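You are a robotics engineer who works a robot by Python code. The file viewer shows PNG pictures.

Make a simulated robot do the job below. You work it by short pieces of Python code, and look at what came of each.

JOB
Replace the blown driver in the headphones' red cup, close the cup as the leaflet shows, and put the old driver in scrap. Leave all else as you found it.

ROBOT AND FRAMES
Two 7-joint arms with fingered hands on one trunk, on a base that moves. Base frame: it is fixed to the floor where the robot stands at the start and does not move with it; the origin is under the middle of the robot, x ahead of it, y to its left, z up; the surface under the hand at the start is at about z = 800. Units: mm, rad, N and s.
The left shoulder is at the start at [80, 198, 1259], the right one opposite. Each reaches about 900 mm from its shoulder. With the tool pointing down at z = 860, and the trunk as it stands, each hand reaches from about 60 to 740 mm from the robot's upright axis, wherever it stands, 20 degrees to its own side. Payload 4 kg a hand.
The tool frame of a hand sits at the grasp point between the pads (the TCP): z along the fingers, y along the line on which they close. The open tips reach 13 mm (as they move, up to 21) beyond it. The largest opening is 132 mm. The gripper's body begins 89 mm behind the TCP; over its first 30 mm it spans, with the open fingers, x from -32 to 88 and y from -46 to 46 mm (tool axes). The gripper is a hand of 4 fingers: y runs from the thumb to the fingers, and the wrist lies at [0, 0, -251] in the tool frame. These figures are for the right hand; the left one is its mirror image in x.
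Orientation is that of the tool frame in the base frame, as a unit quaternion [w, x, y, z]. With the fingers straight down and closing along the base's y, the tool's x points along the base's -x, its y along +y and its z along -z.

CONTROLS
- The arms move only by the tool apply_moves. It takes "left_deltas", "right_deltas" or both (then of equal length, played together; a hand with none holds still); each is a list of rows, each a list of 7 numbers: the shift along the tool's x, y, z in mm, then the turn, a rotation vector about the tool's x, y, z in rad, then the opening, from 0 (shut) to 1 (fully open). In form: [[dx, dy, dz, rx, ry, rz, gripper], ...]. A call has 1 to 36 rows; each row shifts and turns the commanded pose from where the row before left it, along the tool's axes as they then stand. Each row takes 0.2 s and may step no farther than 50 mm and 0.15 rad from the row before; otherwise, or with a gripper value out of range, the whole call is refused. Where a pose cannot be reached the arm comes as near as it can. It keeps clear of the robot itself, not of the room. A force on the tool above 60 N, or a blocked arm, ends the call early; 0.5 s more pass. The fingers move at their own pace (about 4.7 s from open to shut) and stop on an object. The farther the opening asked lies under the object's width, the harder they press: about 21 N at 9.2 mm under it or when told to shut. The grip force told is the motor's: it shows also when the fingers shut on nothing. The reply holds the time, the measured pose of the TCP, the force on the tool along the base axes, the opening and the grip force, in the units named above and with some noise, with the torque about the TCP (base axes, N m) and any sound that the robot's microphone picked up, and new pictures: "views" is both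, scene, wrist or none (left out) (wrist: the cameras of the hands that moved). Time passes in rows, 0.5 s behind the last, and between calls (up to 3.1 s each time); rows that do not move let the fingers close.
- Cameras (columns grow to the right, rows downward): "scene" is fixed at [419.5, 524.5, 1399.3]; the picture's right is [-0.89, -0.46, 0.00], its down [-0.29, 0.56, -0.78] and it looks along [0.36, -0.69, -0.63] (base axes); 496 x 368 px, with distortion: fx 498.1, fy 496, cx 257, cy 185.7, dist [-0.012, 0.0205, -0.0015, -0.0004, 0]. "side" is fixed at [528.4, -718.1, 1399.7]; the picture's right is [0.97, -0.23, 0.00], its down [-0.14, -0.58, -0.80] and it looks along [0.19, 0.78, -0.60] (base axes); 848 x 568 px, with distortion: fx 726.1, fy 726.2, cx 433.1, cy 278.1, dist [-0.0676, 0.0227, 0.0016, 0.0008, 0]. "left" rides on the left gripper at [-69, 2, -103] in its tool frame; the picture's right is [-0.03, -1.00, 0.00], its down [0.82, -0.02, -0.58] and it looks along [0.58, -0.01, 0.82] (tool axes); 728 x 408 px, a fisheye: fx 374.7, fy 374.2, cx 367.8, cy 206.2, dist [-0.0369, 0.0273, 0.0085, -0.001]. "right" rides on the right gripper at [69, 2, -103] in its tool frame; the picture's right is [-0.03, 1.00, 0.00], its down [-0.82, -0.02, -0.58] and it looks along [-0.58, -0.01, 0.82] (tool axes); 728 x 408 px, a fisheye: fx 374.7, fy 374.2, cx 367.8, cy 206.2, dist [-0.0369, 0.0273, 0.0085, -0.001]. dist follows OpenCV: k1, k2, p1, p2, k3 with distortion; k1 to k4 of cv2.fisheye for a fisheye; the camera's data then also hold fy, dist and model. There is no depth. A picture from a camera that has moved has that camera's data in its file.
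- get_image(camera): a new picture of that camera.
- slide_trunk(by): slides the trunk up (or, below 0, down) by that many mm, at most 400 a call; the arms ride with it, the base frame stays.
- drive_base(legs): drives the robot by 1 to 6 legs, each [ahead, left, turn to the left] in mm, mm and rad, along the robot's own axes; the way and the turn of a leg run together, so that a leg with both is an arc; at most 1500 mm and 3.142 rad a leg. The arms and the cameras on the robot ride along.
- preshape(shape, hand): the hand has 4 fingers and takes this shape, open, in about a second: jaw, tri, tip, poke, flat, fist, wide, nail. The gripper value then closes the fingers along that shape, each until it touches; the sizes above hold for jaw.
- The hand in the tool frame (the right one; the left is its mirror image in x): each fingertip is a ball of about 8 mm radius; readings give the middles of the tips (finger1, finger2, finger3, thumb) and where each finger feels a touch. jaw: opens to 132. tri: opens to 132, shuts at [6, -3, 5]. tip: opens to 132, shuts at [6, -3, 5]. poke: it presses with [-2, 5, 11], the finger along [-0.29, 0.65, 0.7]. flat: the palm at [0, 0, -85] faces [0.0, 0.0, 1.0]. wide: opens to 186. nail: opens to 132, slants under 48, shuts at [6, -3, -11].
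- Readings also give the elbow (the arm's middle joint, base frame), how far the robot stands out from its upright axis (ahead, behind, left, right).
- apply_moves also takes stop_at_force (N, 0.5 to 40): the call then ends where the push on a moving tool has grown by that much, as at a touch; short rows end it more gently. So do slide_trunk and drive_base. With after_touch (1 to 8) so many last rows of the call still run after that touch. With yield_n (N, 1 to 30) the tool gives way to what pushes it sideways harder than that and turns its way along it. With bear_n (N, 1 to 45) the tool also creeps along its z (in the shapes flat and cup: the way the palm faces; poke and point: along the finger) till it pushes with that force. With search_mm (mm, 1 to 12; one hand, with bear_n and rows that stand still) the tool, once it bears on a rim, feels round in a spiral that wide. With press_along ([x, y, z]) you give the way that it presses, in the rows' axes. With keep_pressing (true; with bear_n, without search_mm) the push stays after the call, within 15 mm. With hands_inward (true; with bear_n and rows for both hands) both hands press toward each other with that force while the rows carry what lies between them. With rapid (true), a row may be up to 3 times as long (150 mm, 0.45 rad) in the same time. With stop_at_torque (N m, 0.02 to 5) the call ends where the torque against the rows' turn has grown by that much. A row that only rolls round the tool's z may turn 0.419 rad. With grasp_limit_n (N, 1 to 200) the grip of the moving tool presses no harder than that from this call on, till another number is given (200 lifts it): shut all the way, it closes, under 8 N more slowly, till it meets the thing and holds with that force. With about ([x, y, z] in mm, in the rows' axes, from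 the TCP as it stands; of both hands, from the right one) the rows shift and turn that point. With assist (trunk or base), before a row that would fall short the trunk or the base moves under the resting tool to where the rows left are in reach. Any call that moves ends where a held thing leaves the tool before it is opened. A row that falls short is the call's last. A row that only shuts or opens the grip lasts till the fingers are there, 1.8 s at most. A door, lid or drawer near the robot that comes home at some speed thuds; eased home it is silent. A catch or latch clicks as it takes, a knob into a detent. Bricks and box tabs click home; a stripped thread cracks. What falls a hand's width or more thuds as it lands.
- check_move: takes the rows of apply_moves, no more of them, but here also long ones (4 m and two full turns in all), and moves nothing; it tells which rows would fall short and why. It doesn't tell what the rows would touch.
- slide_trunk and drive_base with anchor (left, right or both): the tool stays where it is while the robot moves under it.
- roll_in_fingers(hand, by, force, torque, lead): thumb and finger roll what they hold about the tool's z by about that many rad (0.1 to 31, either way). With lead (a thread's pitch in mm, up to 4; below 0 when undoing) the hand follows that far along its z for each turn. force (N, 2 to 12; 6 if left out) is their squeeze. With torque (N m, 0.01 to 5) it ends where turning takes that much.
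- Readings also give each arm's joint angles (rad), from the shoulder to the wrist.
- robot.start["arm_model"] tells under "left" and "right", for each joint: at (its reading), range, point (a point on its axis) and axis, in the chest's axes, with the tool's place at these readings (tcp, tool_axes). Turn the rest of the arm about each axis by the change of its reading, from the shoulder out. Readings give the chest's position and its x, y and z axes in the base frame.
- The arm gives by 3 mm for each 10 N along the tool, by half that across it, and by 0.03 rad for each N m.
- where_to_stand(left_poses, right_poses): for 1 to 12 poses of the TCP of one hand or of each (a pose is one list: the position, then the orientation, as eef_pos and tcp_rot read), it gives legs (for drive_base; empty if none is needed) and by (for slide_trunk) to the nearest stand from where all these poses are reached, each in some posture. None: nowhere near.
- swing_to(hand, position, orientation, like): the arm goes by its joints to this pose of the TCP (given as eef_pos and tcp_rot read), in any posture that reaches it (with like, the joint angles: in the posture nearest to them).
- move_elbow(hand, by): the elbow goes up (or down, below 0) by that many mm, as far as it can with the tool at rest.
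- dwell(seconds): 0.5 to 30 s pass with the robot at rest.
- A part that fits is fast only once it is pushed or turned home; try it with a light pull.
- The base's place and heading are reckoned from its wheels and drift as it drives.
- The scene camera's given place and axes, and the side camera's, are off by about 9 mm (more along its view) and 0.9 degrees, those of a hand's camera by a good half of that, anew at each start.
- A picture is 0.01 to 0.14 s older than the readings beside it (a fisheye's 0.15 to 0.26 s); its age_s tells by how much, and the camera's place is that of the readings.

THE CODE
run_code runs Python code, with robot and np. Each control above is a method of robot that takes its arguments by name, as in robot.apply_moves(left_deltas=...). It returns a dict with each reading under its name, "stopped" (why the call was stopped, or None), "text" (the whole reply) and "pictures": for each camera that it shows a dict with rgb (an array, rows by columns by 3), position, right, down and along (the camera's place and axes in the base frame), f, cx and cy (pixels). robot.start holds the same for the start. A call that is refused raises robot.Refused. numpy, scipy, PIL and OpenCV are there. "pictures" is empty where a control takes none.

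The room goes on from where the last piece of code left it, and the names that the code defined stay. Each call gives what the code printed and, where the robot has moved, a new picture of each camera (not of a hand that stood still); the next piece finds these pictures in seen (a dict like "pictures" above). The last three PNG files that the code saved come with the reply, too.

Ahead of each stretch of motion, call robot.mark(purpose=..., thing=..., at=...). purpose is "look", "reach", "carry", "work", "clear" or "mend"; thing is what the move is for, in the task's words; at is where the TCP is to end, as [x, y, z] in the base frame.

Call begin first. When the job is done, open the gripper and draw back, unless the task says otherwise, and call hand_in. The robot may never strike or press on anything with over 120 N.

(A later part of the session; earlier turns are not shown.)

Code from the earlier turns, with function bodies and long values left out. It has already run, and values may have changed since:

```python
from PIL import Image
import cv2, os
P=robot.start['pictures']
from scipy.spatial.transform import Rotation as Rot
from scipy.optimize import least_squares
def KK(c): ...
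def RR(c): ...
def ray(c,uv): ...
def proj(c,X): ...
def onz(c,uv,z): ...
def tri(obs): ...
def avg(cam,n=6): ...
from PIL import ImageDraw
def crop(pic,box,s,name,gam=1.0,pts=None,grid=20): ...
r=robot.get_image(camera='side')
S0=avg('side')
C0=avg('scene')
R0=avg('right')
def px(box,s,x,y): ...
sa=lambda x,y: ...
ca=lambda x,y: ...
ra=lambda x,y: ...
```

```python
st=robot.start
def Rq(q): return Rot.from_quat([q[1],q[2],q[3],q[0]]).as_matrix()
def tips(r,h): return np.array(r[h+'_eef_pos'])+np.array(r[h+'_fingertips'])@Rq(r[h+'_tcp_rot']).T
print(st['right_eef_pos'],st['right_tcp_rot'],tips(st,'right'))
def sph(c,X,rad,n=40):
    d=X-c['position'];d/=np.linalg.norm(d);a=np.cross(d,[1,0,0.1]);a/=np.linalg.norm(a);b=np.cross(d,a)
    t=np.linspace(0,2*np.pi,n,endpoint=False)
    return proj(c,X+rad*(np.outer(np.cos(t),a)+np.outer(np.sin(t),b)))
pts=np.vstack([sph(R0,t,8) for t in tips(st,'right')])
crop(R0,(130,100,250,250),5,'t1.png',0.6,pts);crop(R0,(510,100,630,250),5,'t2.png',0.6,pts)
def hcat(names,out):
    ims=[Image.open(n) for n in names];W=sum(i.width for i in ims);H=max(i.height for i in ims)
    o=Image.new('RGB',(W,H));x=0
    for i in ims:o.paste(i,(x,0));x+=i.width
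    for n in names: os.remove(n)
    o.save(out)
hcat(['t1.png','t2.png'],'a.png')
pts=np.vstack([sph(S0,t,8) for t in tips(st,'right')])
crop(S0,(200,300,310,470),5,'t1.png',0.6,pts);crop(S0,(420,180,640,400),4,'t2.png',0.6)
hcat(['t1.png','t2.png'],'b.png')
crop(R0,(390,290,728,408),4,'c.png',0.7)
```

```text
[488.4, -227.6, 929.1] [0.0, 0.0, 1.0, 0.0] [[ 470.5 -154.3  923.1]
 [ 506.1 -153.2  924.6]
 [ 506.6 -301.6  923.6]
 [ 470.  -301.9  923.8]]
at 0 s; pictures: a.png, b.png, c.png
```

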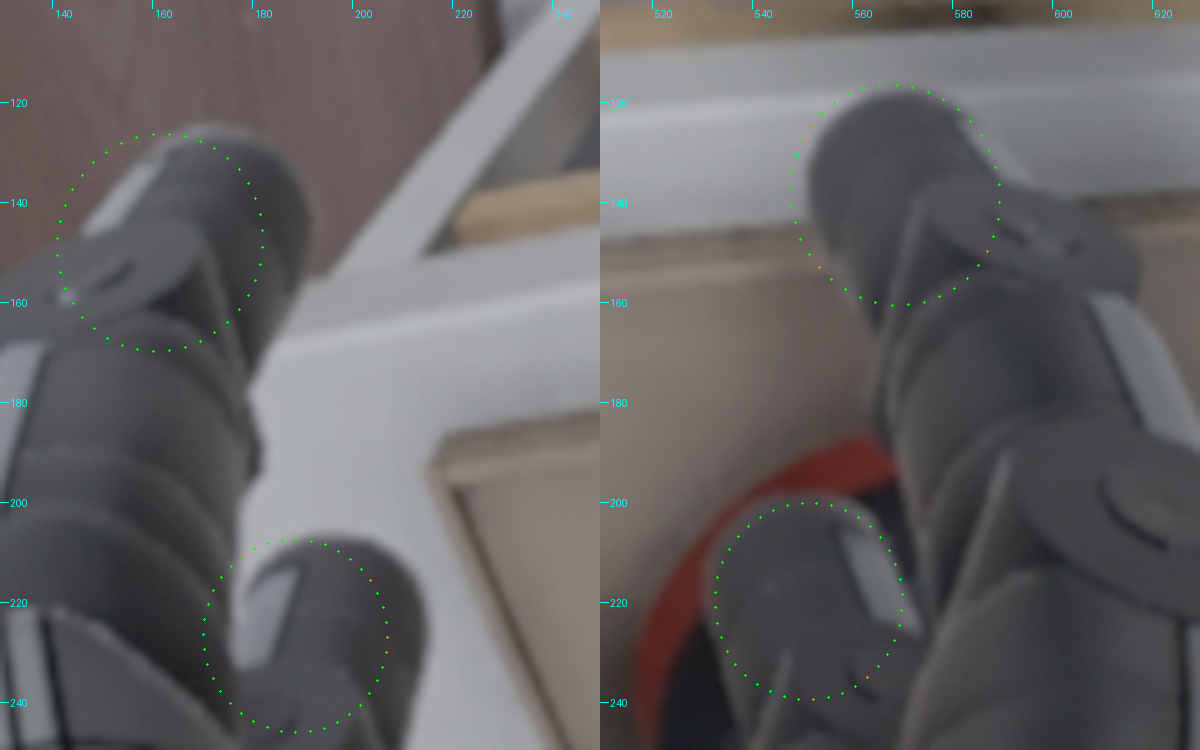

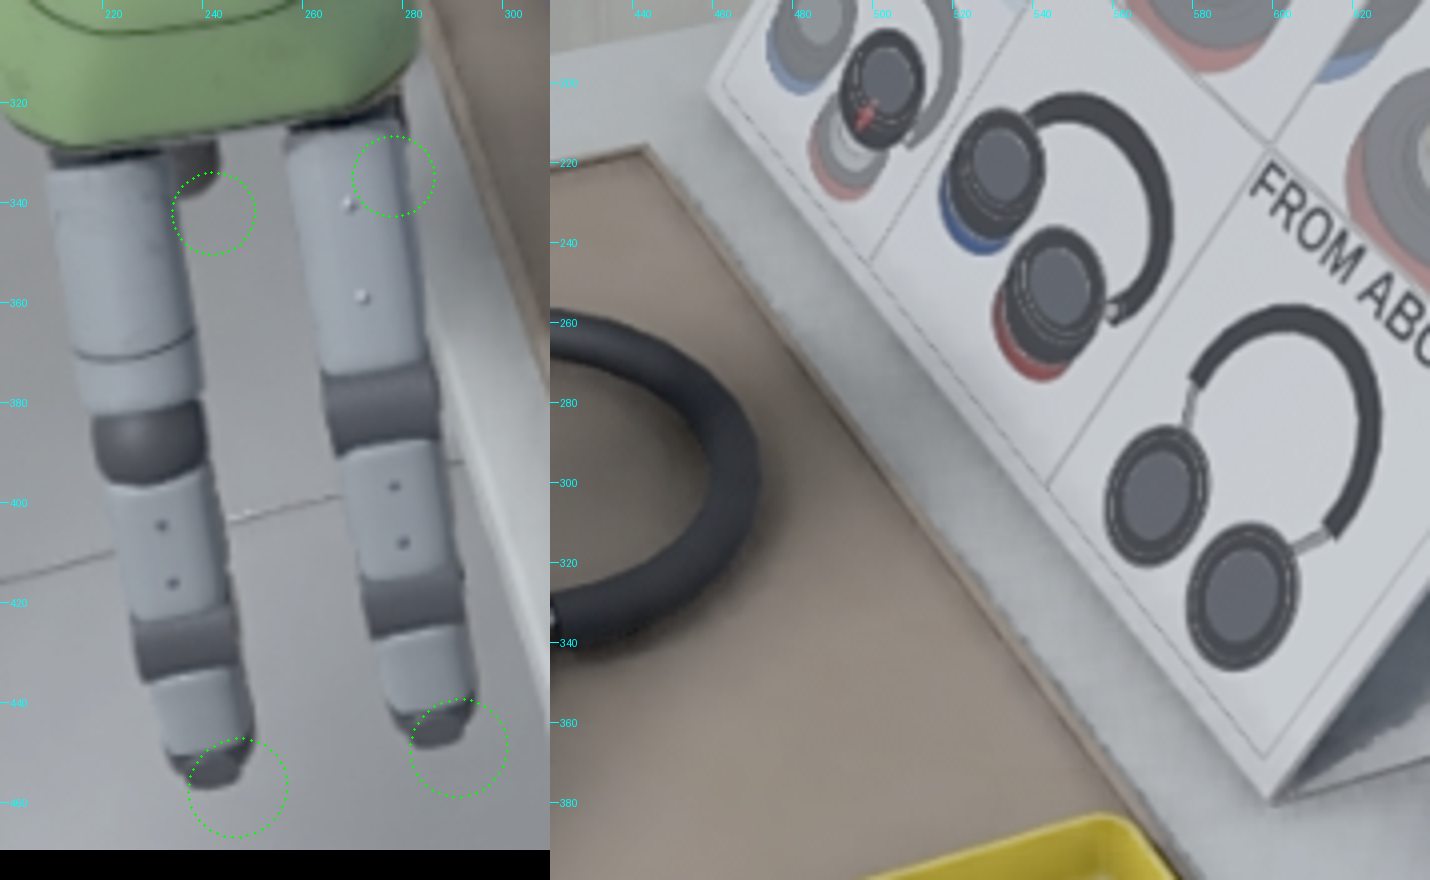

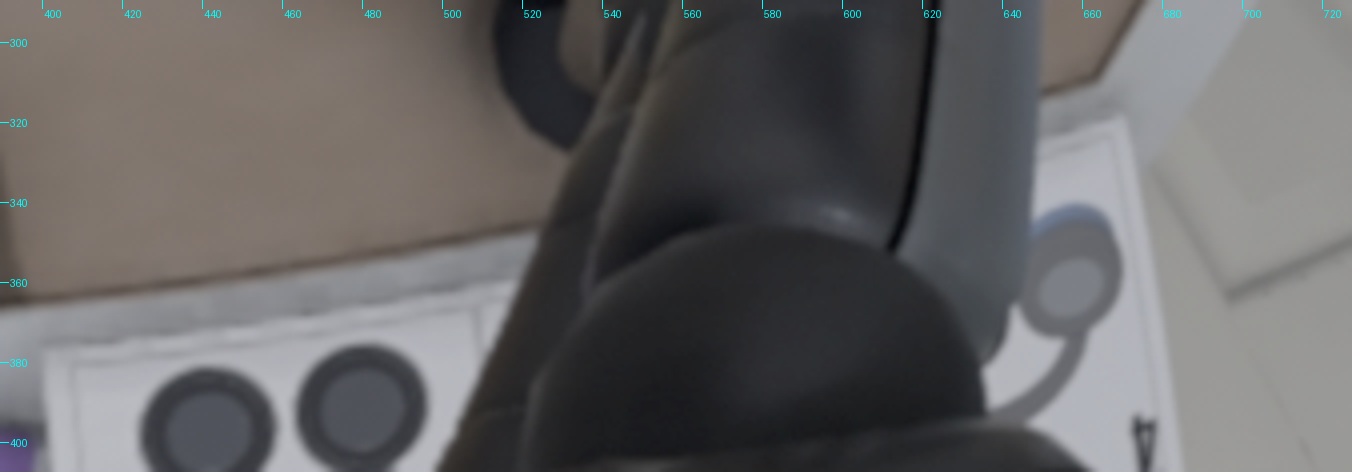

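```python
s2=lambda x,y:px((200,380),2.8,x,y); s3=lambda x,y:px((420,180),4,x-550,y); s4=lambda x,y:px((450,20),3.5,x,y)
c2=lambda x,y:px((100,100),3.3,x,y); c4=lambda x,y:px((0,20),4,x,y)
r2=lambda x,y:px((100,100),3.2,x,y); r3=lambda x,y:px((390,290),4,x,y)
for c,n in [(S0,'side'),(C0,'scene'),(R0,'right')]: c['name']=n
OBS={
'drv':[(S0,sa(557,973)),(C0,ca(948,153)),(R0,ra(201,358))],
'red':[(S0,sa(419,489)),(C0,ca(829,347))],
'blue':[(S0,sa(286,209)),(C0,ca(717,647))],
'mNR':[(S0,s2(481,471)),(C0,c2(964,178)),(R0,r2(370,300))],
'mFR':[(S0,s2(1200,232)),(C0,c2(558,102))],
'mFL':[(S0,s3(646,146)),(C0,c2(192,677)),(R0,r3(1102,82))],
'l1':[(S0,s3(1265,758)),(C0,c2(420,194)),(R0,r3(70,366))],
'l2':[(S0,s3(1243,596)),(C0,c2(373,195)),(R0,r3(208,432))],
'l3':[(S0,s3(1157,495)),(C0,c2(337,245)),(R0,r3(362,408))],
'l4':[(S0,s3(724,88)),(C0,c2(72,700)),(R0,r3(1112,137))],
'l5':[(S0,s3(1047,485)),(C0,c2(332,325)),(R0,r3(478,308))],
'l6':[(S0,s3(1272,146)),(C0,c2(198,133))],
'l7':[(S0,s4(1098,467)),(C0,c4(593,27))],
'l8':[(S0,s4(531,436)),(C0,c4(461,431))],
'l9':[(S0,s4(754,615)),(C0,c4(629,275))],
}
D=np.diag([-1.,1,-1])
tcp0=R0['position']-D@np.array([69,2,-103.]); print(tcp0)
tcp0=(tcp0+np.array(st['right_eef_pos']))/2
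KN=[(R0,tcp0+D@[18,-74,5],np.array([169.,146.5]),3),(R0,tcp0+D@[-18,-74,5],np.array([194.5,226]),3),
    (R0,tcp0+D@[18,74,5],np.array([574.,139.5]),3),(R0,tcp0+D@[-18,74,5],np.array([551.5,218]),3),
    (S0,tcp0+D@[18,-74,5],np.array([241.,447]),2),(S0,tcp0+D@[-18,-74,5],np.array([285.5,438.5]),2),(S0,tcp0+D@[18,74,5],np.array([235.,330.5]),2)]
def corr(c,p):
    c=dict(c);R=RR(c); U,_,Vt=np.linalg.svd(R);R=U@Vt
    c['position']=c['position']+R.T@p[:3]
    R=Rot.from_rotvec(p[3:]).as_matrix()@R
    c['right'],c['down'],c['along']=R;return c
CAL={n:np.zeros(6) for n in ['side','scene','right','left']}
def cc(c,name=None): return corr(c,CAL[name or c['name']])
SAMEZ=[['mNR','mFR','mFL'],['red','blue'],['l1','l4','l5']]
PRI=[]
def bundle(verbose=True):
    names=list(OBS);cams=list(CAL)
    x0=np.r_[np.concatenate([CAL[n] for n in cams]),np.concatenate([tri([(cc(c),u) for c,u in OBS[n]])[0] for n in names])]
    def f(x):
        cal={n:x[6*i:6*i+6] for i,n in enumerate(cams)};X=dict(zip(names,x[6*len(cams):].reshape(-1,3)));r=[]
        for n in cams:
            k=1 if n in('side','scene') else .55
            r+=list(cal[n][:3]/(k*np.array([5,5,8])))+list(cal[n][3:]/(k*.01))
        for n in names:
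            for c,u in OBS[n]: r+=list((proj(corr(c,cal[c['name']]),X[n])-u)/(0.5 if c['name'] in('side','scene') else c.get('sig',0.8)))
        for c,Y,u,s in KN: r+=list((proj(corr(c,cal[c['name']]),Y)-u)/s)
        for g in SAMEZ:
            for n in g[1:]: r.append((X[n][2]-X[g[0]][2])/0.4)
        for n,i,v,s in PRI: r.append((X[n][i]-v)/s)
        return np.array(r)
    s=least_squares(f,x0,x_scale='jac',loss='soft_l1')
    for i,n in enumerate(cams): CAL[n]=s.x[6*i:6*i+6]
    X=dict(zip(names,s.x[6*len(cams):].reshape(-1,3)))
    if verbose:
        for n in cams: print(n,CAL[n][:3].round(1),np.degrees(CAL[n][3:]).round(2))
        for n in names: print(n,X[n].round(1),[list(np.round(proj(cc(c),X[n])-u,1)) for c,u in OBS[n]])
        print([list(np.round(proj(cc(c),Y)-u,1)) for c,Y,u,s_ in KN])
    return X
np.set_printoptions(suppress=True,legacy='1.25')
X=bundle()
```

```text
[ 488.9 -227.2  931.2]
side [4.9 8.5 5.7] [ 0.2 -0.  -0.4]
scene [-4.2 -5.7 16.3] [-0.11 -0.01 -0.56]
right [-2.8  0.9 -3. ] [ 0.3  -0.48  0.06]
left [-0.  0. -0.] [ 0.  0. -0.]
drv [ 607.1 -177.2  822.8] [[0.0, 0.1], [0.0, -0.1], [0.3, -0.0]]
red [601.4 -67.4 847.5] [[-0.3, 0.1], [-0.4, -0.1]]
blue [588.9  30.9 847.5] [[-0.1, 0.0], [-0.1, -0.1]]
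mNR [ 564.7 -346.6  812.1] [[0.2, -0.1], [0.4, 0.3], [-0.2, -0.0]]
mFR [ 828.4 -315.3  812.2] [[-0.2, 0.2], [-0.6, -0.1]]
mFL [766.1 176.  812.1] [[0.2, -0.2], [0.2, 0.0], [0.2, 0.0]]
l1 [ 854.7 -184.9  812.5] [[0.3, -0.0], [1.0, 0.1], [0.6, 0.1]]
l2 [ 863.  -142.7  836.1] [[0.1, -0.1], [0.1, 0.1], [-0.0, 0.0]]
l3 [856.8 -92.7 835.9] [[0.0, 0.1], [0.0, -0.0], [0.2, 0.1]]
l4 [805.3 209.4 812.4] [[-0.1, -0.3], [0.0, -0.2], [-0.0, 0.2]]
l5 [838.2 -53.4 812.8] [[-0.0, 0.2], [-0.2, 0.4], [-0.3, -0.2]]
l6 [903.4 -45.5 925.1] [[0.1, -0.1], [0.1, 0.1]]
l7 [1000.7 -175.5 1062.6] [[-0.1, 0.1], [-0.1, -0.2]]
l8 [928.7  25.1 983.4] [[-0.1, 0.1], [-0.2, -0.2]]
l9 [ 944.8 -108.1  983.8] [[0.1, -0.1], [0.1, 0.1]]
[[-0.1, 1.1], [-0.9, -1.2], [-2.0, 0.0], [-1.2, -0.3], [0.2, -1.5], [-0.5, -1.0], [1.0, 0.1]]
at 0 s; pictures: none, as the robot has not moved
```

```python
def circ(c,xy,z,r,n=60):
    t=np.linspace(0,2*np.pi,n,endpoint=False)
    return proj(c,np.c_[xy[0]+r*np.cos(t),xy[1]+r*np.sin(t),np.full(n,z)])
S=cc(S0);C=cc(C0)
d=X['drv'];rd=X['red']
pts=np.vstack([circ(S,d,d[2],21),circ(S,d,d[2]-14,21),circ(S,rd,rd[2],27.5),circ(S,rd,849,38),circ(S,rd,845,44),circ(S,rd,824,43),circ(S,rd,809,42)])
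crop(S0,(310,280,430,430),8,'a.png',0.55,pts)
for nm,p in [('tray',[s2(815,65),s2(1012,8),s2(1132,170),s2(915,240)])]:
    print(onz(S,np.array(p),836).round(0))
print(tri([(S,s2(818,68)),(C,c2(668,190)),(cc(R0),r2(884,758))]), tri([(S,s2(918,236)),(C,c2(707,115)),(cc(R0),r2(608,775))]))
print(onz(C,c2(790,860),812))
# left hand outline in the scene picture
L0=np.array(st['left_eef_pos'])
pp=[L0+D@np.array([x,0,z]) for x in range(-120,81,20) for z in range(-180,-79,20)]
crop(C0,(320,170,496,330),6,'b.png',0.6,proj(C,np.array(pp)))
pp=[tcp0+D@np.array([x,0,z]) for x in range(-80,121,20) for z in range(-180,-79,20)]
crop(S0,(100,200,320,340),5,'c.png',0.6,proj(S,np.array(pp)))
q=[0,0,1,0]
print(robot.where_to_stand(right_poses=[[601,-67,830]+q,[607,-177,820]+q,[765,-255,825]+q])['text'])
```

```text
[[ 713. -225.  836.]
 [ 794. -216.  836.]
 [ 805. -301.  836.]
 [ 721. -311.  836.]]
(array([ 713.1, -225.7,  834.9]), [array([-0.5, -0.2]), array([-0.4, -0.3]), array([-0.4, -0.7])]) (array([ 722.2, -309.4,  836.1]), [array([-0.6, -0. ]), array([-0.4, -0.3]), array([-0.2, -0.5])])
[502.95423311 144.03531757 812.        ]
legs: [[225.0, 0.0, 0.0]]
by: 0.0
at 0 s; pictures: scene, side, a.png, b.png, c.png
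```

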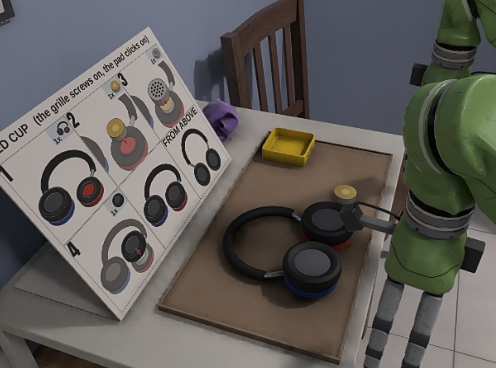

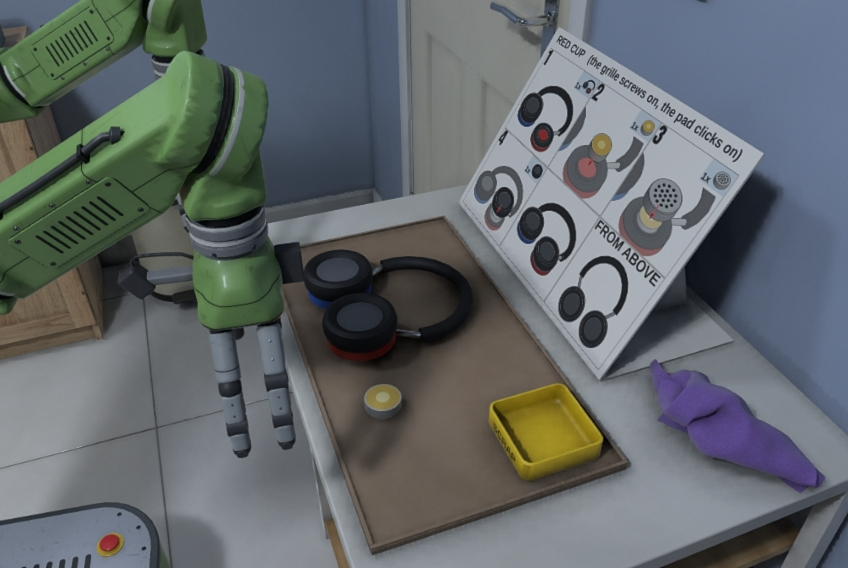

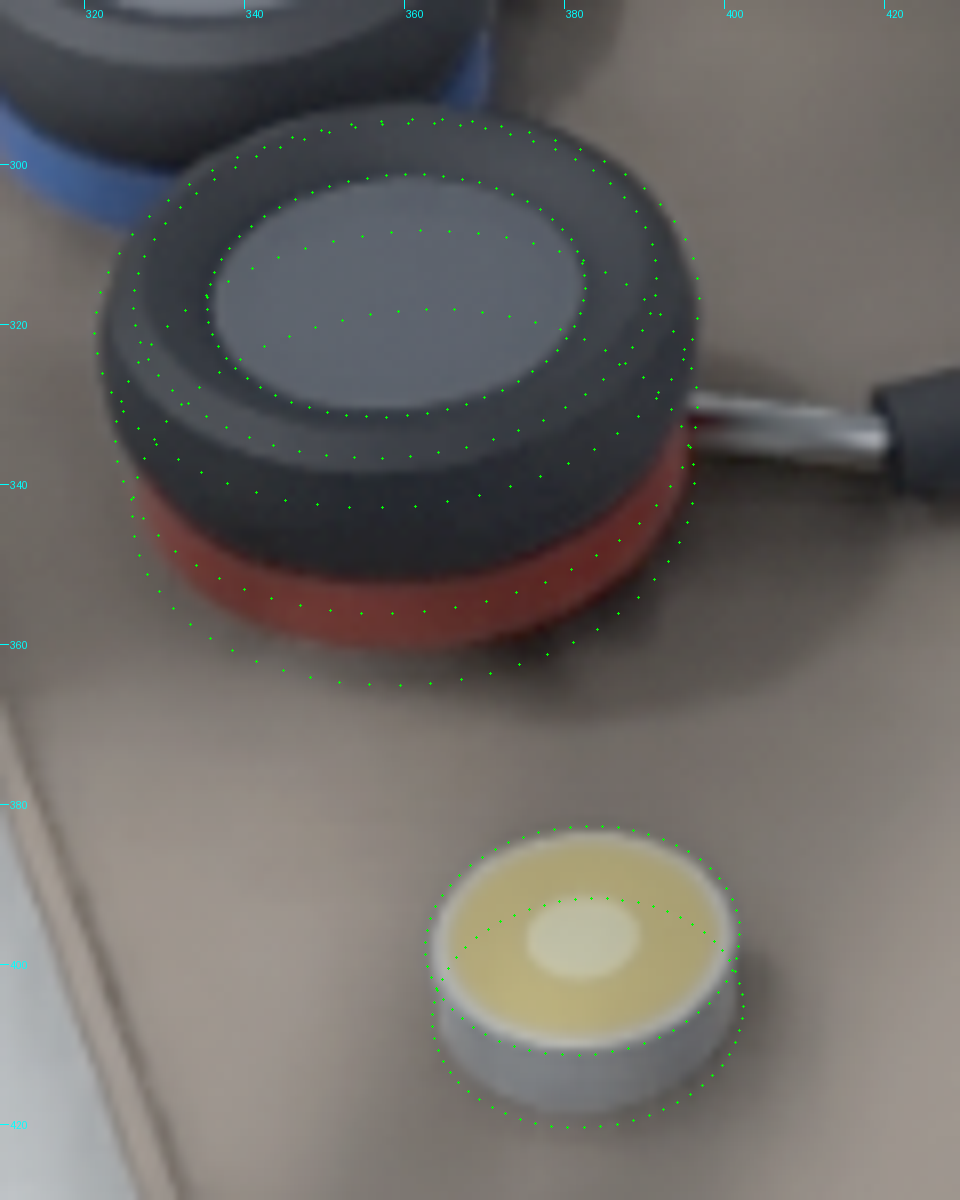

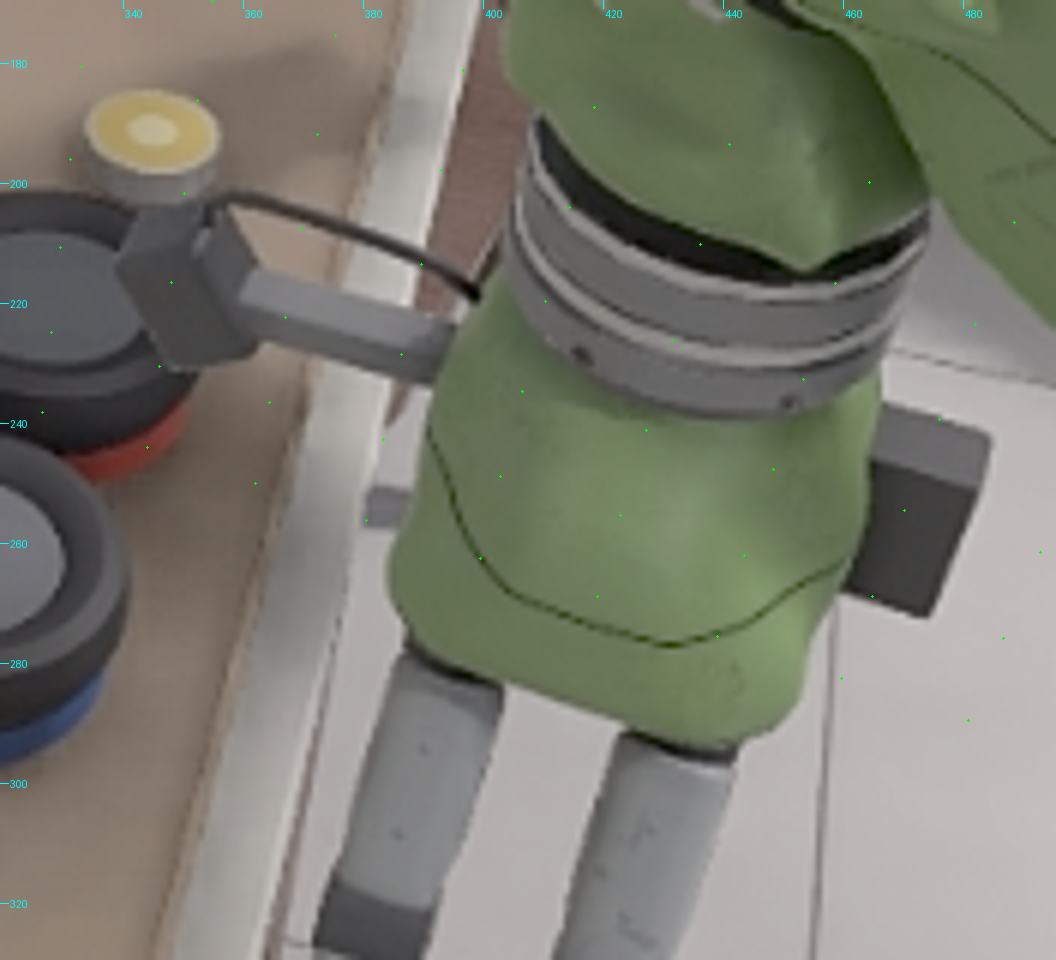

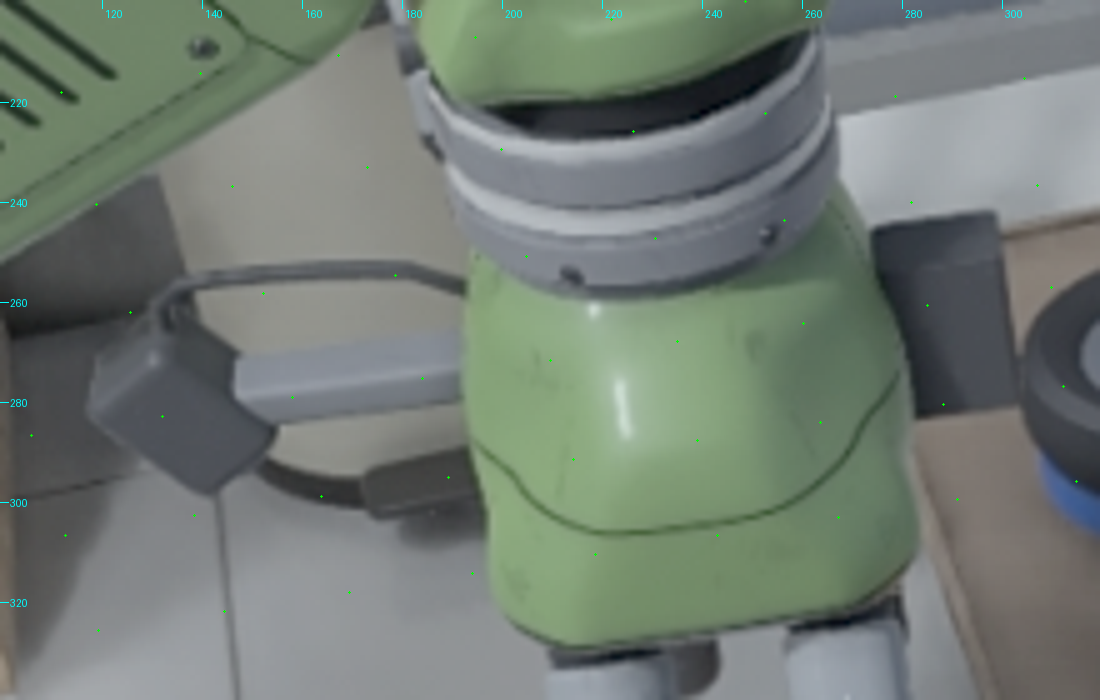

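```python
LP=np.array([X[k] for k in ['l1','l2','l3','l4','l5','l6','l7','l8','l9']]);m=LP.mean(0);n=np.linalg.svd(LP-m)[2][2]
ex=X['l1']-X['l4'];ex/=np.linalg.norm(ex);ey=np.cross(n,ex);ey*=np.sign(ey[2])
def rect(c,u0,u1,v0,v1,s,name):
    U,V=np.meshgrid(np.arange(u0,u1,1/s),np.arange(v1,v0,-1/s))
    Y=X['l4']+U.reshape(-1,1)*ex+V.reshape(-1,1)*ey
    p=proj(c,Y).astype(np.float32).reshape(*U.shape,2)
    a=cv2.remap(c['rgb'],p[...,0],p[...,1],cv2.INTER_CUBIC)
    Image.fromarray((255*(a/255.)**.65).astype(np.uint8)).save(name)
rect(S,-5,405,-5,290,3.4,'a.png')
AM=st['arm_model']
def fk(h,q,allp=False):
    m=AM[h];R=np.eye(3);t=np.zeros(3);P=[]
    for i in range(7):
        p=np.array(m['point'][i]);Ri=Rot.from_rotvec(np.array(m['axis'][i])*(q[i]-m['at'][i])).as_matrix()
        P.append(R@p+t)
        t=R@(p-Ri@p)+t;R=R@Ri
    tcp=R@np.array(m['tcp'])+t;T=R@np.array(m['tool_axes']).T
    return (tcp,T,np.array(P)) if allp else (tcp,T)
def ik(h,pos,R,chest,q0):
    rg=np.array(AM[h]['range'])
    def f(q):
        p,T=fk(h,q);return np.r_[(p+chest-pos),300*Rot.from_matrix(T@R.T).as_rotvec(),0.3*(q-q0)]
    s=least_squares(f,np.clip(q0,rg[:,0]+1e-3,rg[:,1]-1e-3),bounds=(rg[:,0],rg[:,1]))
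    return s.x,np.linalg.norm(s.fun[:6])
def Rz(a): return Rot.from_rotvec([0,0,a]).as_matrix()
def Rx(a): return Rot.from_rotvec([a,0,0]).as_matrix()
def Ry(a): return Rot.from_rotvec([0,a,0]).as_matrix()
for bx in [0,60,100,140]:
  for dz in [0,-60,60]:
    ch=np.array([2.8+bx,-.5,1258.9+dz]);print(bx,dz)
    for p in [[601,-67,842],[601,-67,900],[759,-263,825],[759,-263,870]]:
        q,e=ik('right',np.array(p),D,ch,np.array(AM['right']['at']));print('  ',p,q.round(2),round(e,1))
    q,e=ik('left',np.array([590,20,860]),Rx(-0.75)@D,ch,np.array(AM['left']['at']));print('   L',q.round(2),round(e,1))
```

```text
0 0
   [601, -67, 842] [-0.25  0.4   0.7   0.7   2.33  2.26  1.  ] 0.0
   [601, -67, 900] [-0.25  0.42  0.78  0.73  2.16  2.5   0.83] 0.0
   [759, -263, 825] [ 0.1   1.3  -0.21  0.33  2.68  1.58  1.01] 45.9
   [759, -263, 870] [ 0.1   1.36 -0.21  0.33  2.63  1.68  0.97] 37.6
   L [-0.03  0.67 -0.21  1.51  2.86  2.47 -2.26] 44.7
0 -60
   [601, -67, 842] [-0.25  0.42  0.78  0.73  2.15  2.51  0.83] 0.0
   [601, -67, 900] [-0.25  0.47  0.87  0.7   1.93  2.77  0.6 ] 0.0
   [759, -263, 825] [ 0.1   1.39 -0.21  0.33  2.62  1.72  0.95] 35.3
   [759, -263, 870] [ 0.1   1.45 -0.21  0.33  2.57  1.82  0.9 ] 30.1
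   L [-0.02  0.72 -0.21  1.57  2.86  2.57 -2.25] 21.8
0 60
   [601, -67, 842] [-0.25  0.42  0.59  0.64  2.47  2.02  1.15] 0.0
   [601, -67, 900] [-0.25  0.4   0.69  0.7   2.33  2.25  1.01] 0.0
   [759, -263, 825] [ 0.1   1.21 -0.21  0.33  2.73  1.43  1.07] 60.8
   [759, -263, 870] [ 0.1   1.27 -0.21  0.33  2.69  1.54  1.02] 49.2
   L [-0.05  0.64 -0.21  1.44  2.86  2.36 -2.25] 69.6
60 0
   [601, -67, 842] [-0.28  0.1   0.89  0.9   2.21  2.43  0.92] 0.0
   [601, -67, 900] [-0.28  0.13  0.99  0.9   1.98  2.72  0.68] 0.0
   [759, -263, 825] [ 0.11  1.28 -0.21  0.33  2.63  1.68  0.96] 1.0
   [759, -263, 870] [0.11 1.06 0.14 0.39 2.51 1.95 0.83] 0.0
   L [-0.03  0.5  -0.21  1.74  2.86  2.55 -2.26] 29.0
60 -60
   [601, -67, 842] [-0.28  0.13  0.99  0.9   1.97  2.73  0.67] 0.0
   [601, -67, 900] [-0.28  0.12  1.28  0.66  1.85  2.86  0.55] 0.0
   [759, -263, 825] [0.11 1.04 0.19 0.41 2.48 2.01 0.8 ] 0.0
   [759, -263, 870] [0.11 1.02 0.29 0.43 2.38 2.17 0.71] 0.0
   L [-0.02  0.54 -0.21  1.82  2.86  2.65 -2.24] 6.0
60 60
   [601, -67, 842] [-0.28  0.1   0.8   0.84  2.39  2.17  1.09] 0.0
   [601, -67, 900] [-0.28  0.1   0.89  0.9   2.22  2.42  0.92] 0.0
   [759, -263, 825] [ 0.11  1.19 -0.21  0.33  2.7   1.52  1.02] 16.3
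   [759, -263, 870] [ 0.11  1.26 -0.21  0.33  2.65  1.64  0.97] 4.4
   L [-0.04  0.48 -0.21  1.65  2.86  2.44 -2.27] 53.9
100 0
   [601, -67, 842] [-0.3  -0.07  0.97  1.04  2.14  2.53  0.87] 0.0
   [601, -67, 900] [-0.3  -0.06  1.12  1.    1.86  2.84  0.6 ] 0.0
   [759, -263, 825] [0.11 0.7  0.43 0.51 2.48 2.01 0.79] 0.0
   [759, -263, 870] [0.11 0.68 0.53 0.54 2.38 2.18 0.7 ] 0.0
   L [-0.02  0.39 -0.21  1.9   2.86  2.58 -2.26] 21.5
100 -60
   [601, -67, 842] [-0.3  -0.07  1.13  0.99  1.86  2.85  0.59] 0.0
   [601, -67, 900] [-0.3  -0.11  1.51  0.66  1.85  2.86  0.58] 0.0
   [759, -263, 825] [0.11 0.68 0.56 0.55 2.35 2.23 0.66] 0.0
   [759, -263, 870] [0.11 0.7  0.62 0.55 2.24 2.39 0.55] 0.0
   L [-0.01  0.27  0.11  1.82  2.86  2.68 -2.23] 0.0
100 60
   [601, -67, 842] [-0.3  -0.08  0.89  0.97  2.34  2.24  1.07] 0.0
   [601, -67, 900] [-0.3  -0.07  0.97  1.04  2.14  2.52  0.88] 0.0
   [759, -263, 825] [0.11 0.8  0.23 0.43 2.6  1.76 0.92] 0.0
   [759, -263, 870] [0.11 0.71 0.39 0.49 2.51 1.95 0.82] 0.0
   L [-0.03  0.37 -0.21  1.79  2.86  2.48 -2.28] 46.5
140 0
   [601, -67, 842] [-0.33 -0.23  1.03  1.18  2.06  2.62  0.82] 0.0
   [601, -67, 900] [-0.33 -0.28  1.29  1.05  1.85  2.86  0.61] 0.0
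   [759, -263, 825] [0.12 0.43 0.67 0.64 2.39 2.16 0.7 ] 0.0
   [759, -263, 870] [0.12 0.43 0.75 0.66 2.28 2.33 0.59] 0.0
   L [-0.02  0.28 -0.21  2.04  2.86  2.61 -2.25] 16.1
140 -60
   [601, -67, 842] [-0.33 -0.28  1.3   1.03  1.85  2.86  0.61] 0.0
   [601, -67, 900] [-0.33 -0.33  1.66  0.74  1.85  2.86  0.61] 3.9
   [759, -263, 825] [0.12 0.43 0.77 0.66 2.24 2.39 0.55] 0.0
   [759, -263, 870] [0.12 0.46 0.85 0.65 2.11 2.56 0.42] 0.0
   L [-0.02 -0.02  0.45  1.76  2.86  2.68 -2.23] 0.0
140 60
   [601, -67, 842] [-0.33 -0.24  0.95  1.11  2.3   2.3   1.06] 0.0
   [601, -67, 900] [-0.33 -0.23  1.03  1.18  2.07  2.6   0.83] 0.0
   [759, -263, 825] [0.12 0.47 0.54 0.58 2.52 1.92 0.83] 0.0
   [759, -263, 870] [0.12 0.43 0.64 0.62 2.43 2.1  0.73] 0.0
   L [-0.03  0.26 -0.21  1.93  2.86  2.5  -2.28] 41.3
at 0 s; pictures: a.png
```

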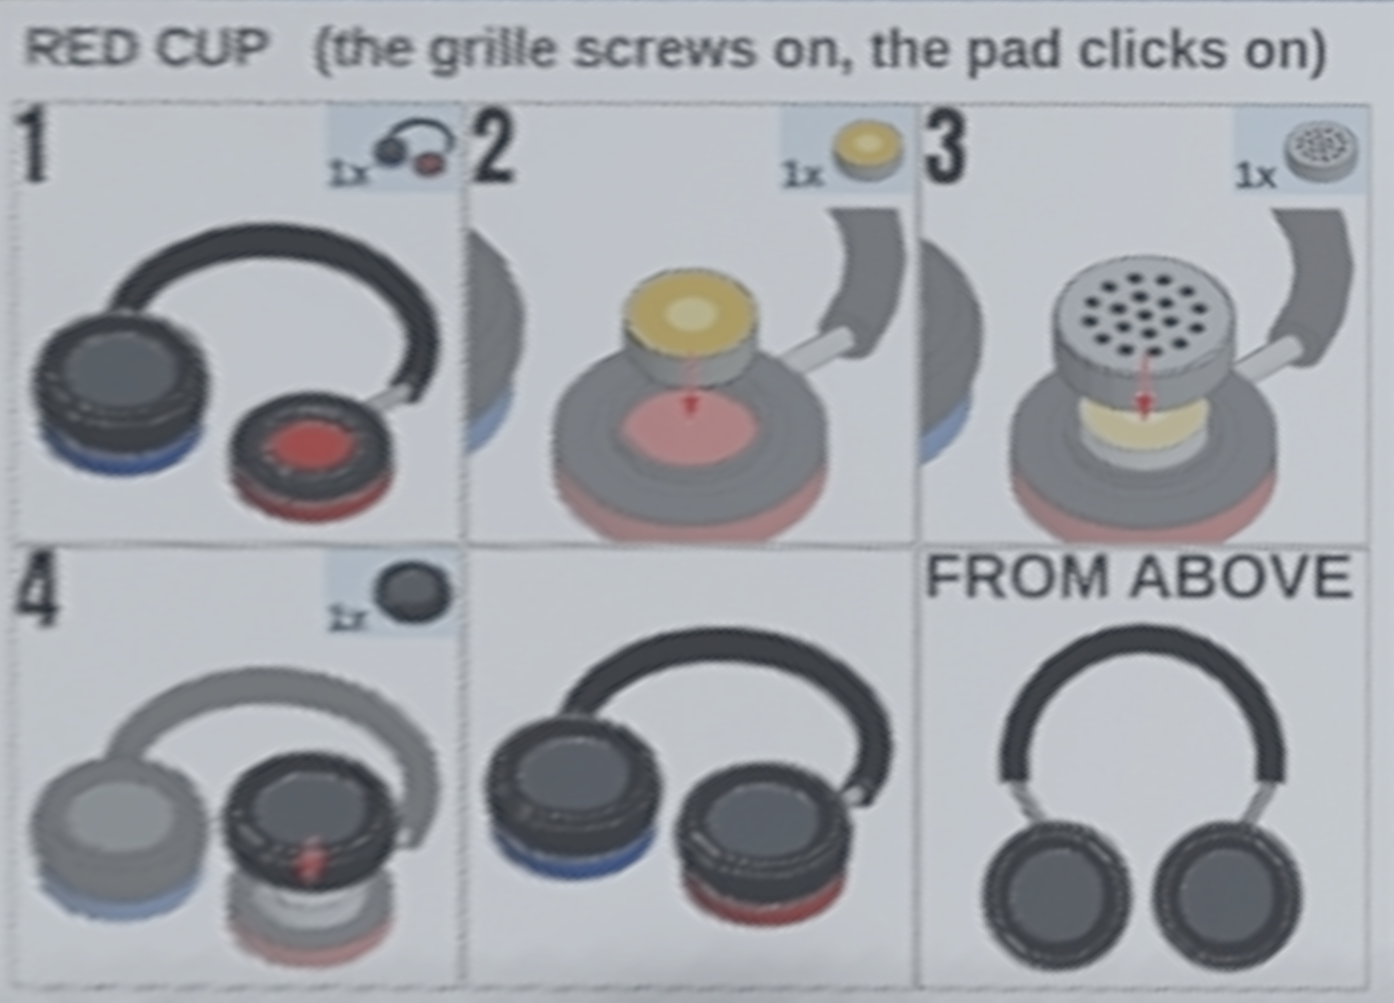

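```python
ch=np.array([92.8,-.5,1258.9])
def RL(beta,th): return Rz(np.radians(beta-90))@Rx(-np.radians(th))@D
for b,t in [(97,35),(105,35),(112,35),(120,35),(112,42)]:
    for z in (860,890):
        q,e=ik('left',np.array([595,10,z]),RL(b,t),ch,np.array(AM['left']['at']));print(b,t,z,q.round(2),round(e,1))
LAST=[st]
def show(r,hs=('left','right')):
    LAST[0]=r
    print(r['text'])
    return r
robot.mark(purpose='reach',thing='headphones',at=[578,-228,929])
r=show(robot.drive_base(legs=[[90,0,0]]))
R1=avg('right');R1['name']='right'
crop(R1,(0,0,728,408),2,'a.png',0.7)
```

```text
97 35 860 [-0.11  0.37 -0.18  1.91  2.86  2.39 -1.98] 0.2
97 35 890 [-0.11  0.01  0.59  1.49  2.86  2.39 -1.98] 0.0
105 35 860 [-0.13  0.34 -0.21  2.    2.86  2.31 -1.8 ] 4.2
105 35 890 [-0.12  0.03  0.45  1.67  2.86  2.33 -1.8 ] 0.0
112 35 860 [-0.15  0.29 -0.21  2.06  2.86  2.23 -1.63] 4.8
112 35 890 [-0.14 -0.    0.43  1.75  2.86  2.26 -1.63] 0.0
120 35 860 [-0.18  0.25 -0.21  2.11  2.86  2.13 -1.43] 2.1
120 35 890 [-0.18 -0.11  0.54  1.73  2.86  2.14 -1.44] 0.0
112 42 860 [-0.14  0.29 -0.21  2.1   2.86  2.27 -1.63] 38.1
112 42 890 [-0.12  0.32 -0.21  2.14  2.86  2.33 -1.65] 26.1
clock: 1.8
left_eef_pos: [531.8, 134.3, 929.8]
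left_tcp_rot: [-0.001, 0.001, 1.0, 0.0]
left_contact_force: [0.5, -0.4, 0.3]
left_torque: [-0.02, 0.02, 0.0]
left_width: 131.8
left_finger_force: 0.1
left_shape: jaw
left_fingertips: [[-17.5, 74.0, 5.6], [18.3, 74.2, 4.6], [18.4, -74.2, 5.1], [-18.1, -74.0, 6.1]]
left_joint angles: [-0.175, -0.56, 1.648, 0.97, 1.855, 2.85, -2.681]
left_elbow: [246.5, 187.1, 1070.7]
right_eef_pos: [580.4, -227.0, 929.3]
right_tcp_rot: [-0.002, 0.002, 1.0, 0.0]
right_contact_force: [0.1, -0.4, -0.9]
right_torque: [0.02, -0.02, 0.0]
right_width: 132.0
right_finger_force: 0.1
right_shape: jaw
right_fingertips: [[17.9, 73.3, 6.0], [-17.7, 74.4, 4.5], [-18.2, -74.0, 5.5], [18.4, -74.3, 5.3]]
right_joint angles: [0.072, -0.295, 1.487, 0.869, 1.845, 2.862, 0.202]
right_elbow: [290.6, -207.1, 1070.2]
trunk travel left (down, up): [-669.0, 171.0]
robot x, y, heading: [94.5, 1.2, -0.001]
stands out: [542.0, 275.0, 276.0, 310.0]
chest position: [95.1, 0.5, 1259.7]
chest axes: [[1.0, -0.0014, -0.003], [0.0014, 1.0, 0.0002], [0.003, -0.0002, 1.0]]
at 2 s; pictures: scene, right, left, side, a.png
```

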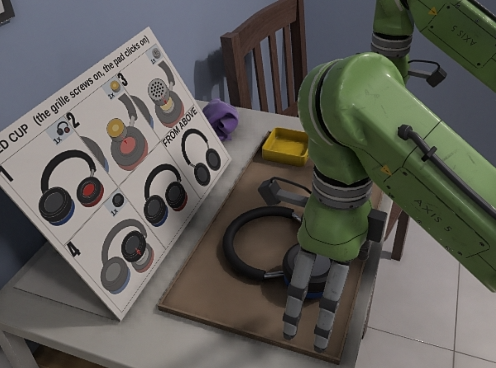

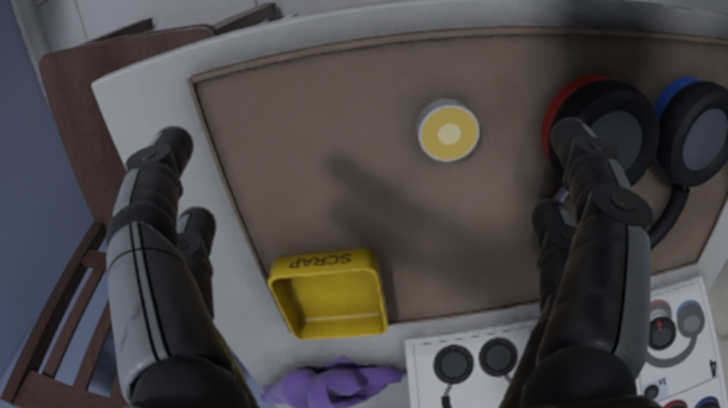

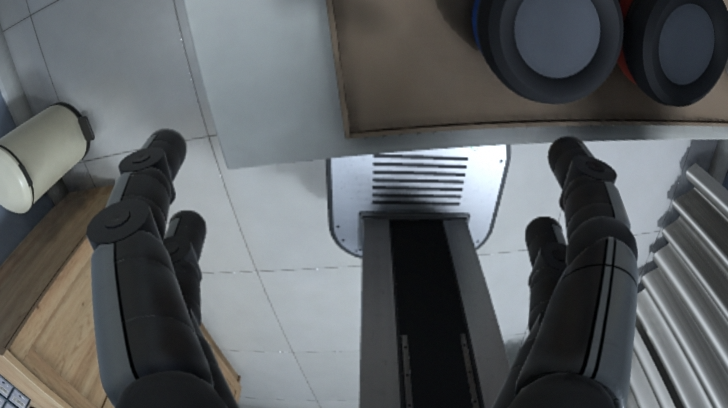

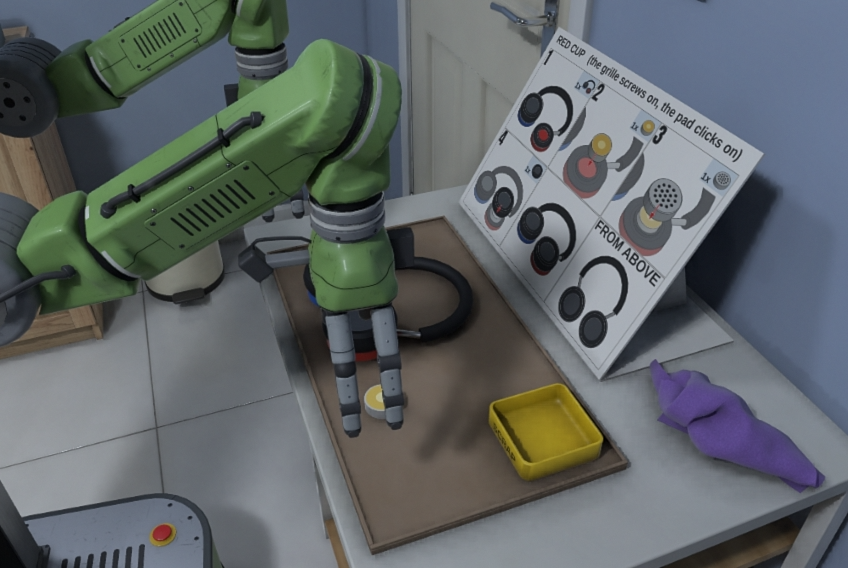

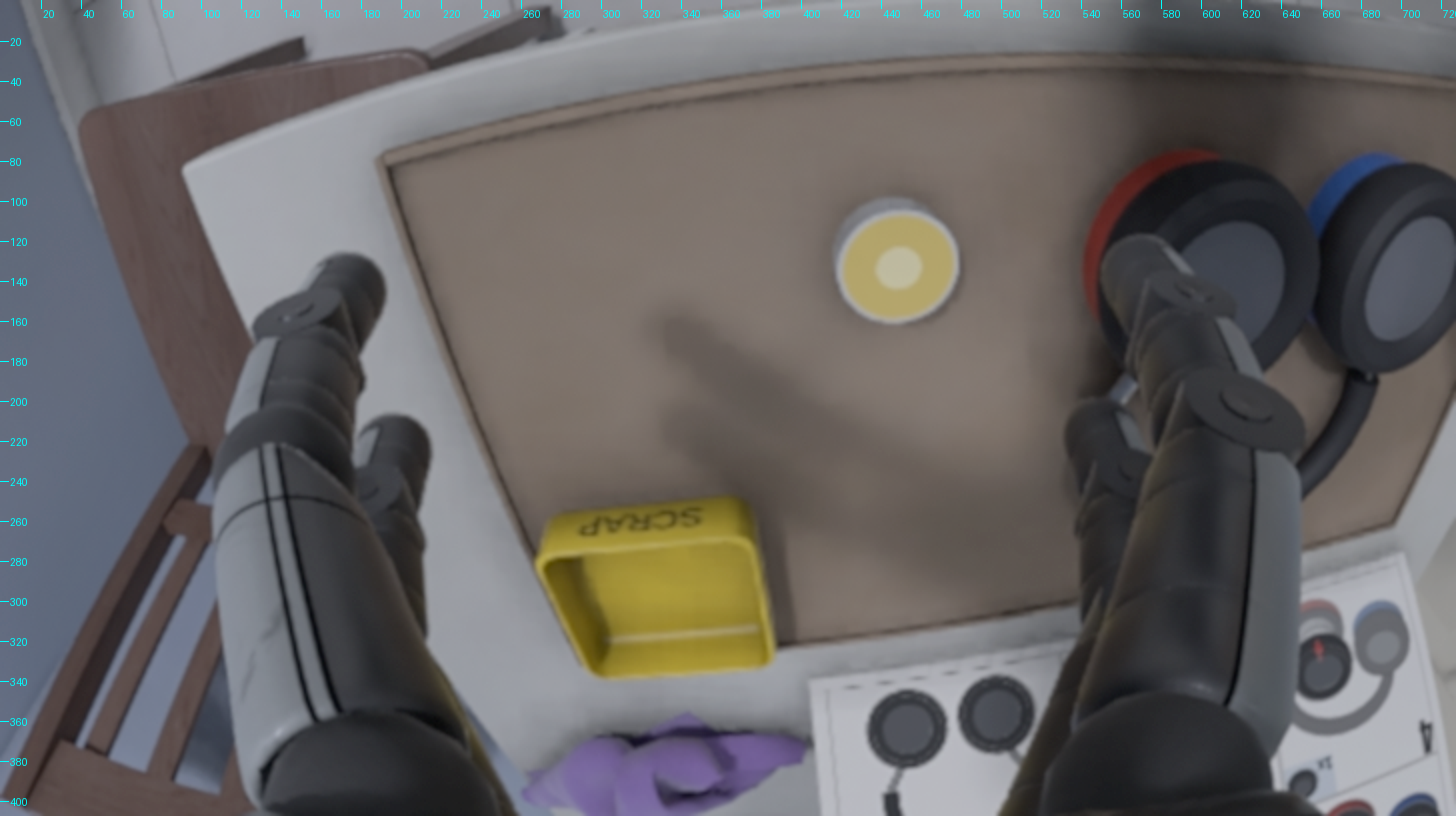

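```python
f2=lambda x,y:px((0,0),2,x,y)
L1=avg('left');L1['name']='left'
OBS['drv'].append((R1,f2(898.5,267.5)));OBS['mNR'].append((R1,f2(376,157)));OBS['l2'].append((R1,f2(907,728)));OBS['l3'].append((R1,f2(996,714)));OBS['mFL'].append((R1,f2(1396,526)))
OBS['mNL']=[(C0,c2(790,860)),(L1,np.array([345.5,137.5]))];SAMEZ[0].append('mNL')
OBS['blue'].append((L1,np.array([559.5,32.5])));OBS['red'].append((L1,np.array([689,44.5])))
X=bundle()
def pose(h,r=None):
    r=r or LAST[0];return np.array(r[h+'_eef_pos'],float),Rq(r[h+'_tcp_rot'])
def rows_from(p0,R0_,seq):
    out=[];p=np.array(p0,float);R=R0_
    for q,Q,g in seq:
        out.append([*map(float,R.T@(q-p)),*map(float,Rot.from_matrix(R.T@Q).as_rotvec()),float(g)]);p,R=q,Q
    return out
def path(p0,Ra,via,Rb,g,n,rot=(0,1),g0=None,gt=0):
    """smooth Bezier path through control points via (last = goal)"""
    cp=np.array([p0]+list(via),float);rv=Rot.from_matrix(Rb@Ra.T).as_rotvec() if np.ndim(Rb)==2 else np.array(Rb);seq=[]
    for i in range(1,n+1):
        u=i/n;s=0.5*u+0.5*(3*u*u-2*u**3);c=cp.copy()
        while len(c)>1:c=c[:-1]*(1-s)+c[1:]*s
        w=np.clip((u-rot[0])/(rot[1]-rot[0]),0,1)
        seq.append((c[0],Rot.from_rotvec(rv*w).as_matrix()@Ra,g if (g0 is None or u>gt) else g0))
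    return seq
def brief(r,hs=('left','right')):
    LAST[0]=r
    keep=[l for l in r['text'].split('\n') if not any(k in l for k in ['elbow','trunk travel','stands out','chest axes','robot x','_shape']) and not any(l.startswith(h+'_') for h in('left','right') if h not in hs)]
    print('\n'.join(keep));print('stopped:',r['stopped']);return r
ch=np.array(LAST[0]['chest position'])
for b,t in [(97,30),(105,30),(115,30),(125,33),(130,35)]:
    q,e=ik('left',np.array([595,15,860]),RL(b,t),ch,np.array(AM['left']['at']));print(b,t,q.round(2),round(e,1))
```

```text
side [6.3 7.7 3.1] [ 0.19  0.08 -0.34]
scene [-4.4 -4.9 11.2] [-0.09  0.06 -0.47]
right [-3.2  0.7 -3.1] [ 0.34 -0.61  0.23]
left [ 0.6 -2.  -1.1] [-0.04  0.06 -0.03]
drv [ 607.6 -176.6  822.5] [[0.1, 0.2], [-0.0, -0.3], [0.4, 0.2], [0.1, -0.4]]
red [601.7 -66.1 847.2] [[-0.0, 0.1], [-0.6, -0.3], [-0.2, 0.4]]
blue [588.3  33.  847.2] [[-0.5, 0.0], [0.1, 0.0], [0.2, -0.6]]
mNR [ 565.1 -346.5  811.6] [[0.1, -0.2], [0.4, 0.4], [-0.0, -0.5], [-0.3, 0.6]]
mFR [ 830.2 -314.6  811.6] [[-0.2, 0.2], [-0.6, -0.1]]
mFL [766.6 179.1 811.5] [[0.1, -0.2], [0.1, 0.0], [0.2, 0.3], [-0.3, -0.4]]
l1 [ 856.4 -183.5  811.9] [[0.3, -0.0], [1.0, 0.1], [0.6, 0.1]]
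l2 [ 864.6 -141.   835.6] [[0.0, -0.1], [0.1, 0.1], [-0.1, 0.1], [-0.0, 0.0]]
l3 [858.2 -91.  835.6] [[0.1, 0.1], [0.0, -0.1], [0.0, 0.3], [0.3, -0.4]]
l4 [805.9 212.7 811.8] [[-0.2, -0.2], [0.0, -0.1], [-0.0, 0.5]]
l5 [839.4 -51.4 812.1] [[-0.0, 0.2], [-0.2, 0.4], [-0.3, -0.1]]
l6 [905.  -43.3 925.1] [[0.1, -0.1], [0.1, 0.1]]
l7 [1003.  -173.8 1063.3] [[-0.1, 0.1], [-0.1, -0.2]]
l8 [930.3  27.7 983.7] [[-0.1, 0.1], [-0.1, -0.2]]
l9 [ 946.7 -106.1  984.1] [[0.1, -0.1], [0.1, 0.1]]
mNL [502.2 146.4 811.5] [[-0.1, -0.0], [0.0, 0.1]]
[[0.0, 0.5], [-1.0, -1.6], [-1.9, 0.9], [-1.4, 0.3], [0.3, -1.5], [-0.6, -0.8], [1.4, 0.6]]
97 30 [-0.14 -0.15  0.89  1.22  2.86  2.23 -1.94] 0.0
105 30 [-0.16 -0.17  0.83  1.35  2.86  2.18 -1.77] 0.0
115 30 [-0.19 -0.24  0.85  1.41  2.86  2.07 -1.53] 0.0
125 33 [-0.2  -0.18  0.58  1.69  2.86  2.   -1.31] 0.0
130 35 [-0.22 -0.13  0.39  1.84  2.86  1.95 -1.19] 0.0
at 2 s; pictures: none, as the robot has not moved
```

```python
RED=X['red'].copy();BLUE=X['blue'].copy()
RLh=RL(105,30);bv=np.array([np.cos(np.radians(105)),np.sin(np.radians(105)),0])
Lpress=BLUE-10*bv+[0,0,8]-RLh@[0,8,5];print(Lpress)
RP=Rz(np.radians(100))@D
pl,Rl=pose('left');pr,Rr=pose('right')
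Lh=Lpress+[0,0,14];Rh=np.r_[RED[:2],884]
rl=rows_from(pl,Rl,path(pl,Rl,[Lh+[-5,15,40],Lh],RLh,0,22,rot=(0,.9)))
rr=rows_from(pr,Rr,path(pr,Rr,[Rh+[0,-10,40],Rh],RP,0.8,22,rot=(0,.85)))
c=robot.check_move(left_deltas=rl,right_deltas=rr);print(c['text']);print({k:v for k,v in c.items() if k not in('text','pictures')})
```

```text
[592.054025    19.03162254 863.53070832]
every row is in reach
left fingertips at the last pose, as now bent (base frame): [[592.0, 83.0, 837.0], [558.0, 74.0, 837.0], [591.0, -50.0, 911.0], [625.0, -41.0, 911.0]]
right fingertips at the last pose, as now bent (base frame): [[530.0, -96.0, 880.0], [523.0, -61.0, 880.0], [669.0, -35.0, 880.0], [675.0, -70.0, 880.0]]
{'stopped': None, 'every row is in reach': '', 'left fingertips at the last pose, as now bent (base frame)': [[592.0, 83.0, 837.0], [558.0, 74.0, 837.0], [591.0, -50.0, 911.0], [625.0, -41.0, 911.0]], 'right fingertips at the last pose, as now bent (base frame)': [[530.0, -96.0, 880.0], [523.0, -61.0, 880.0], [669.0, -35.0, 880.0], [675.0, -70.0, 880.0]]}
at 2 s; pictures: scene, side
```

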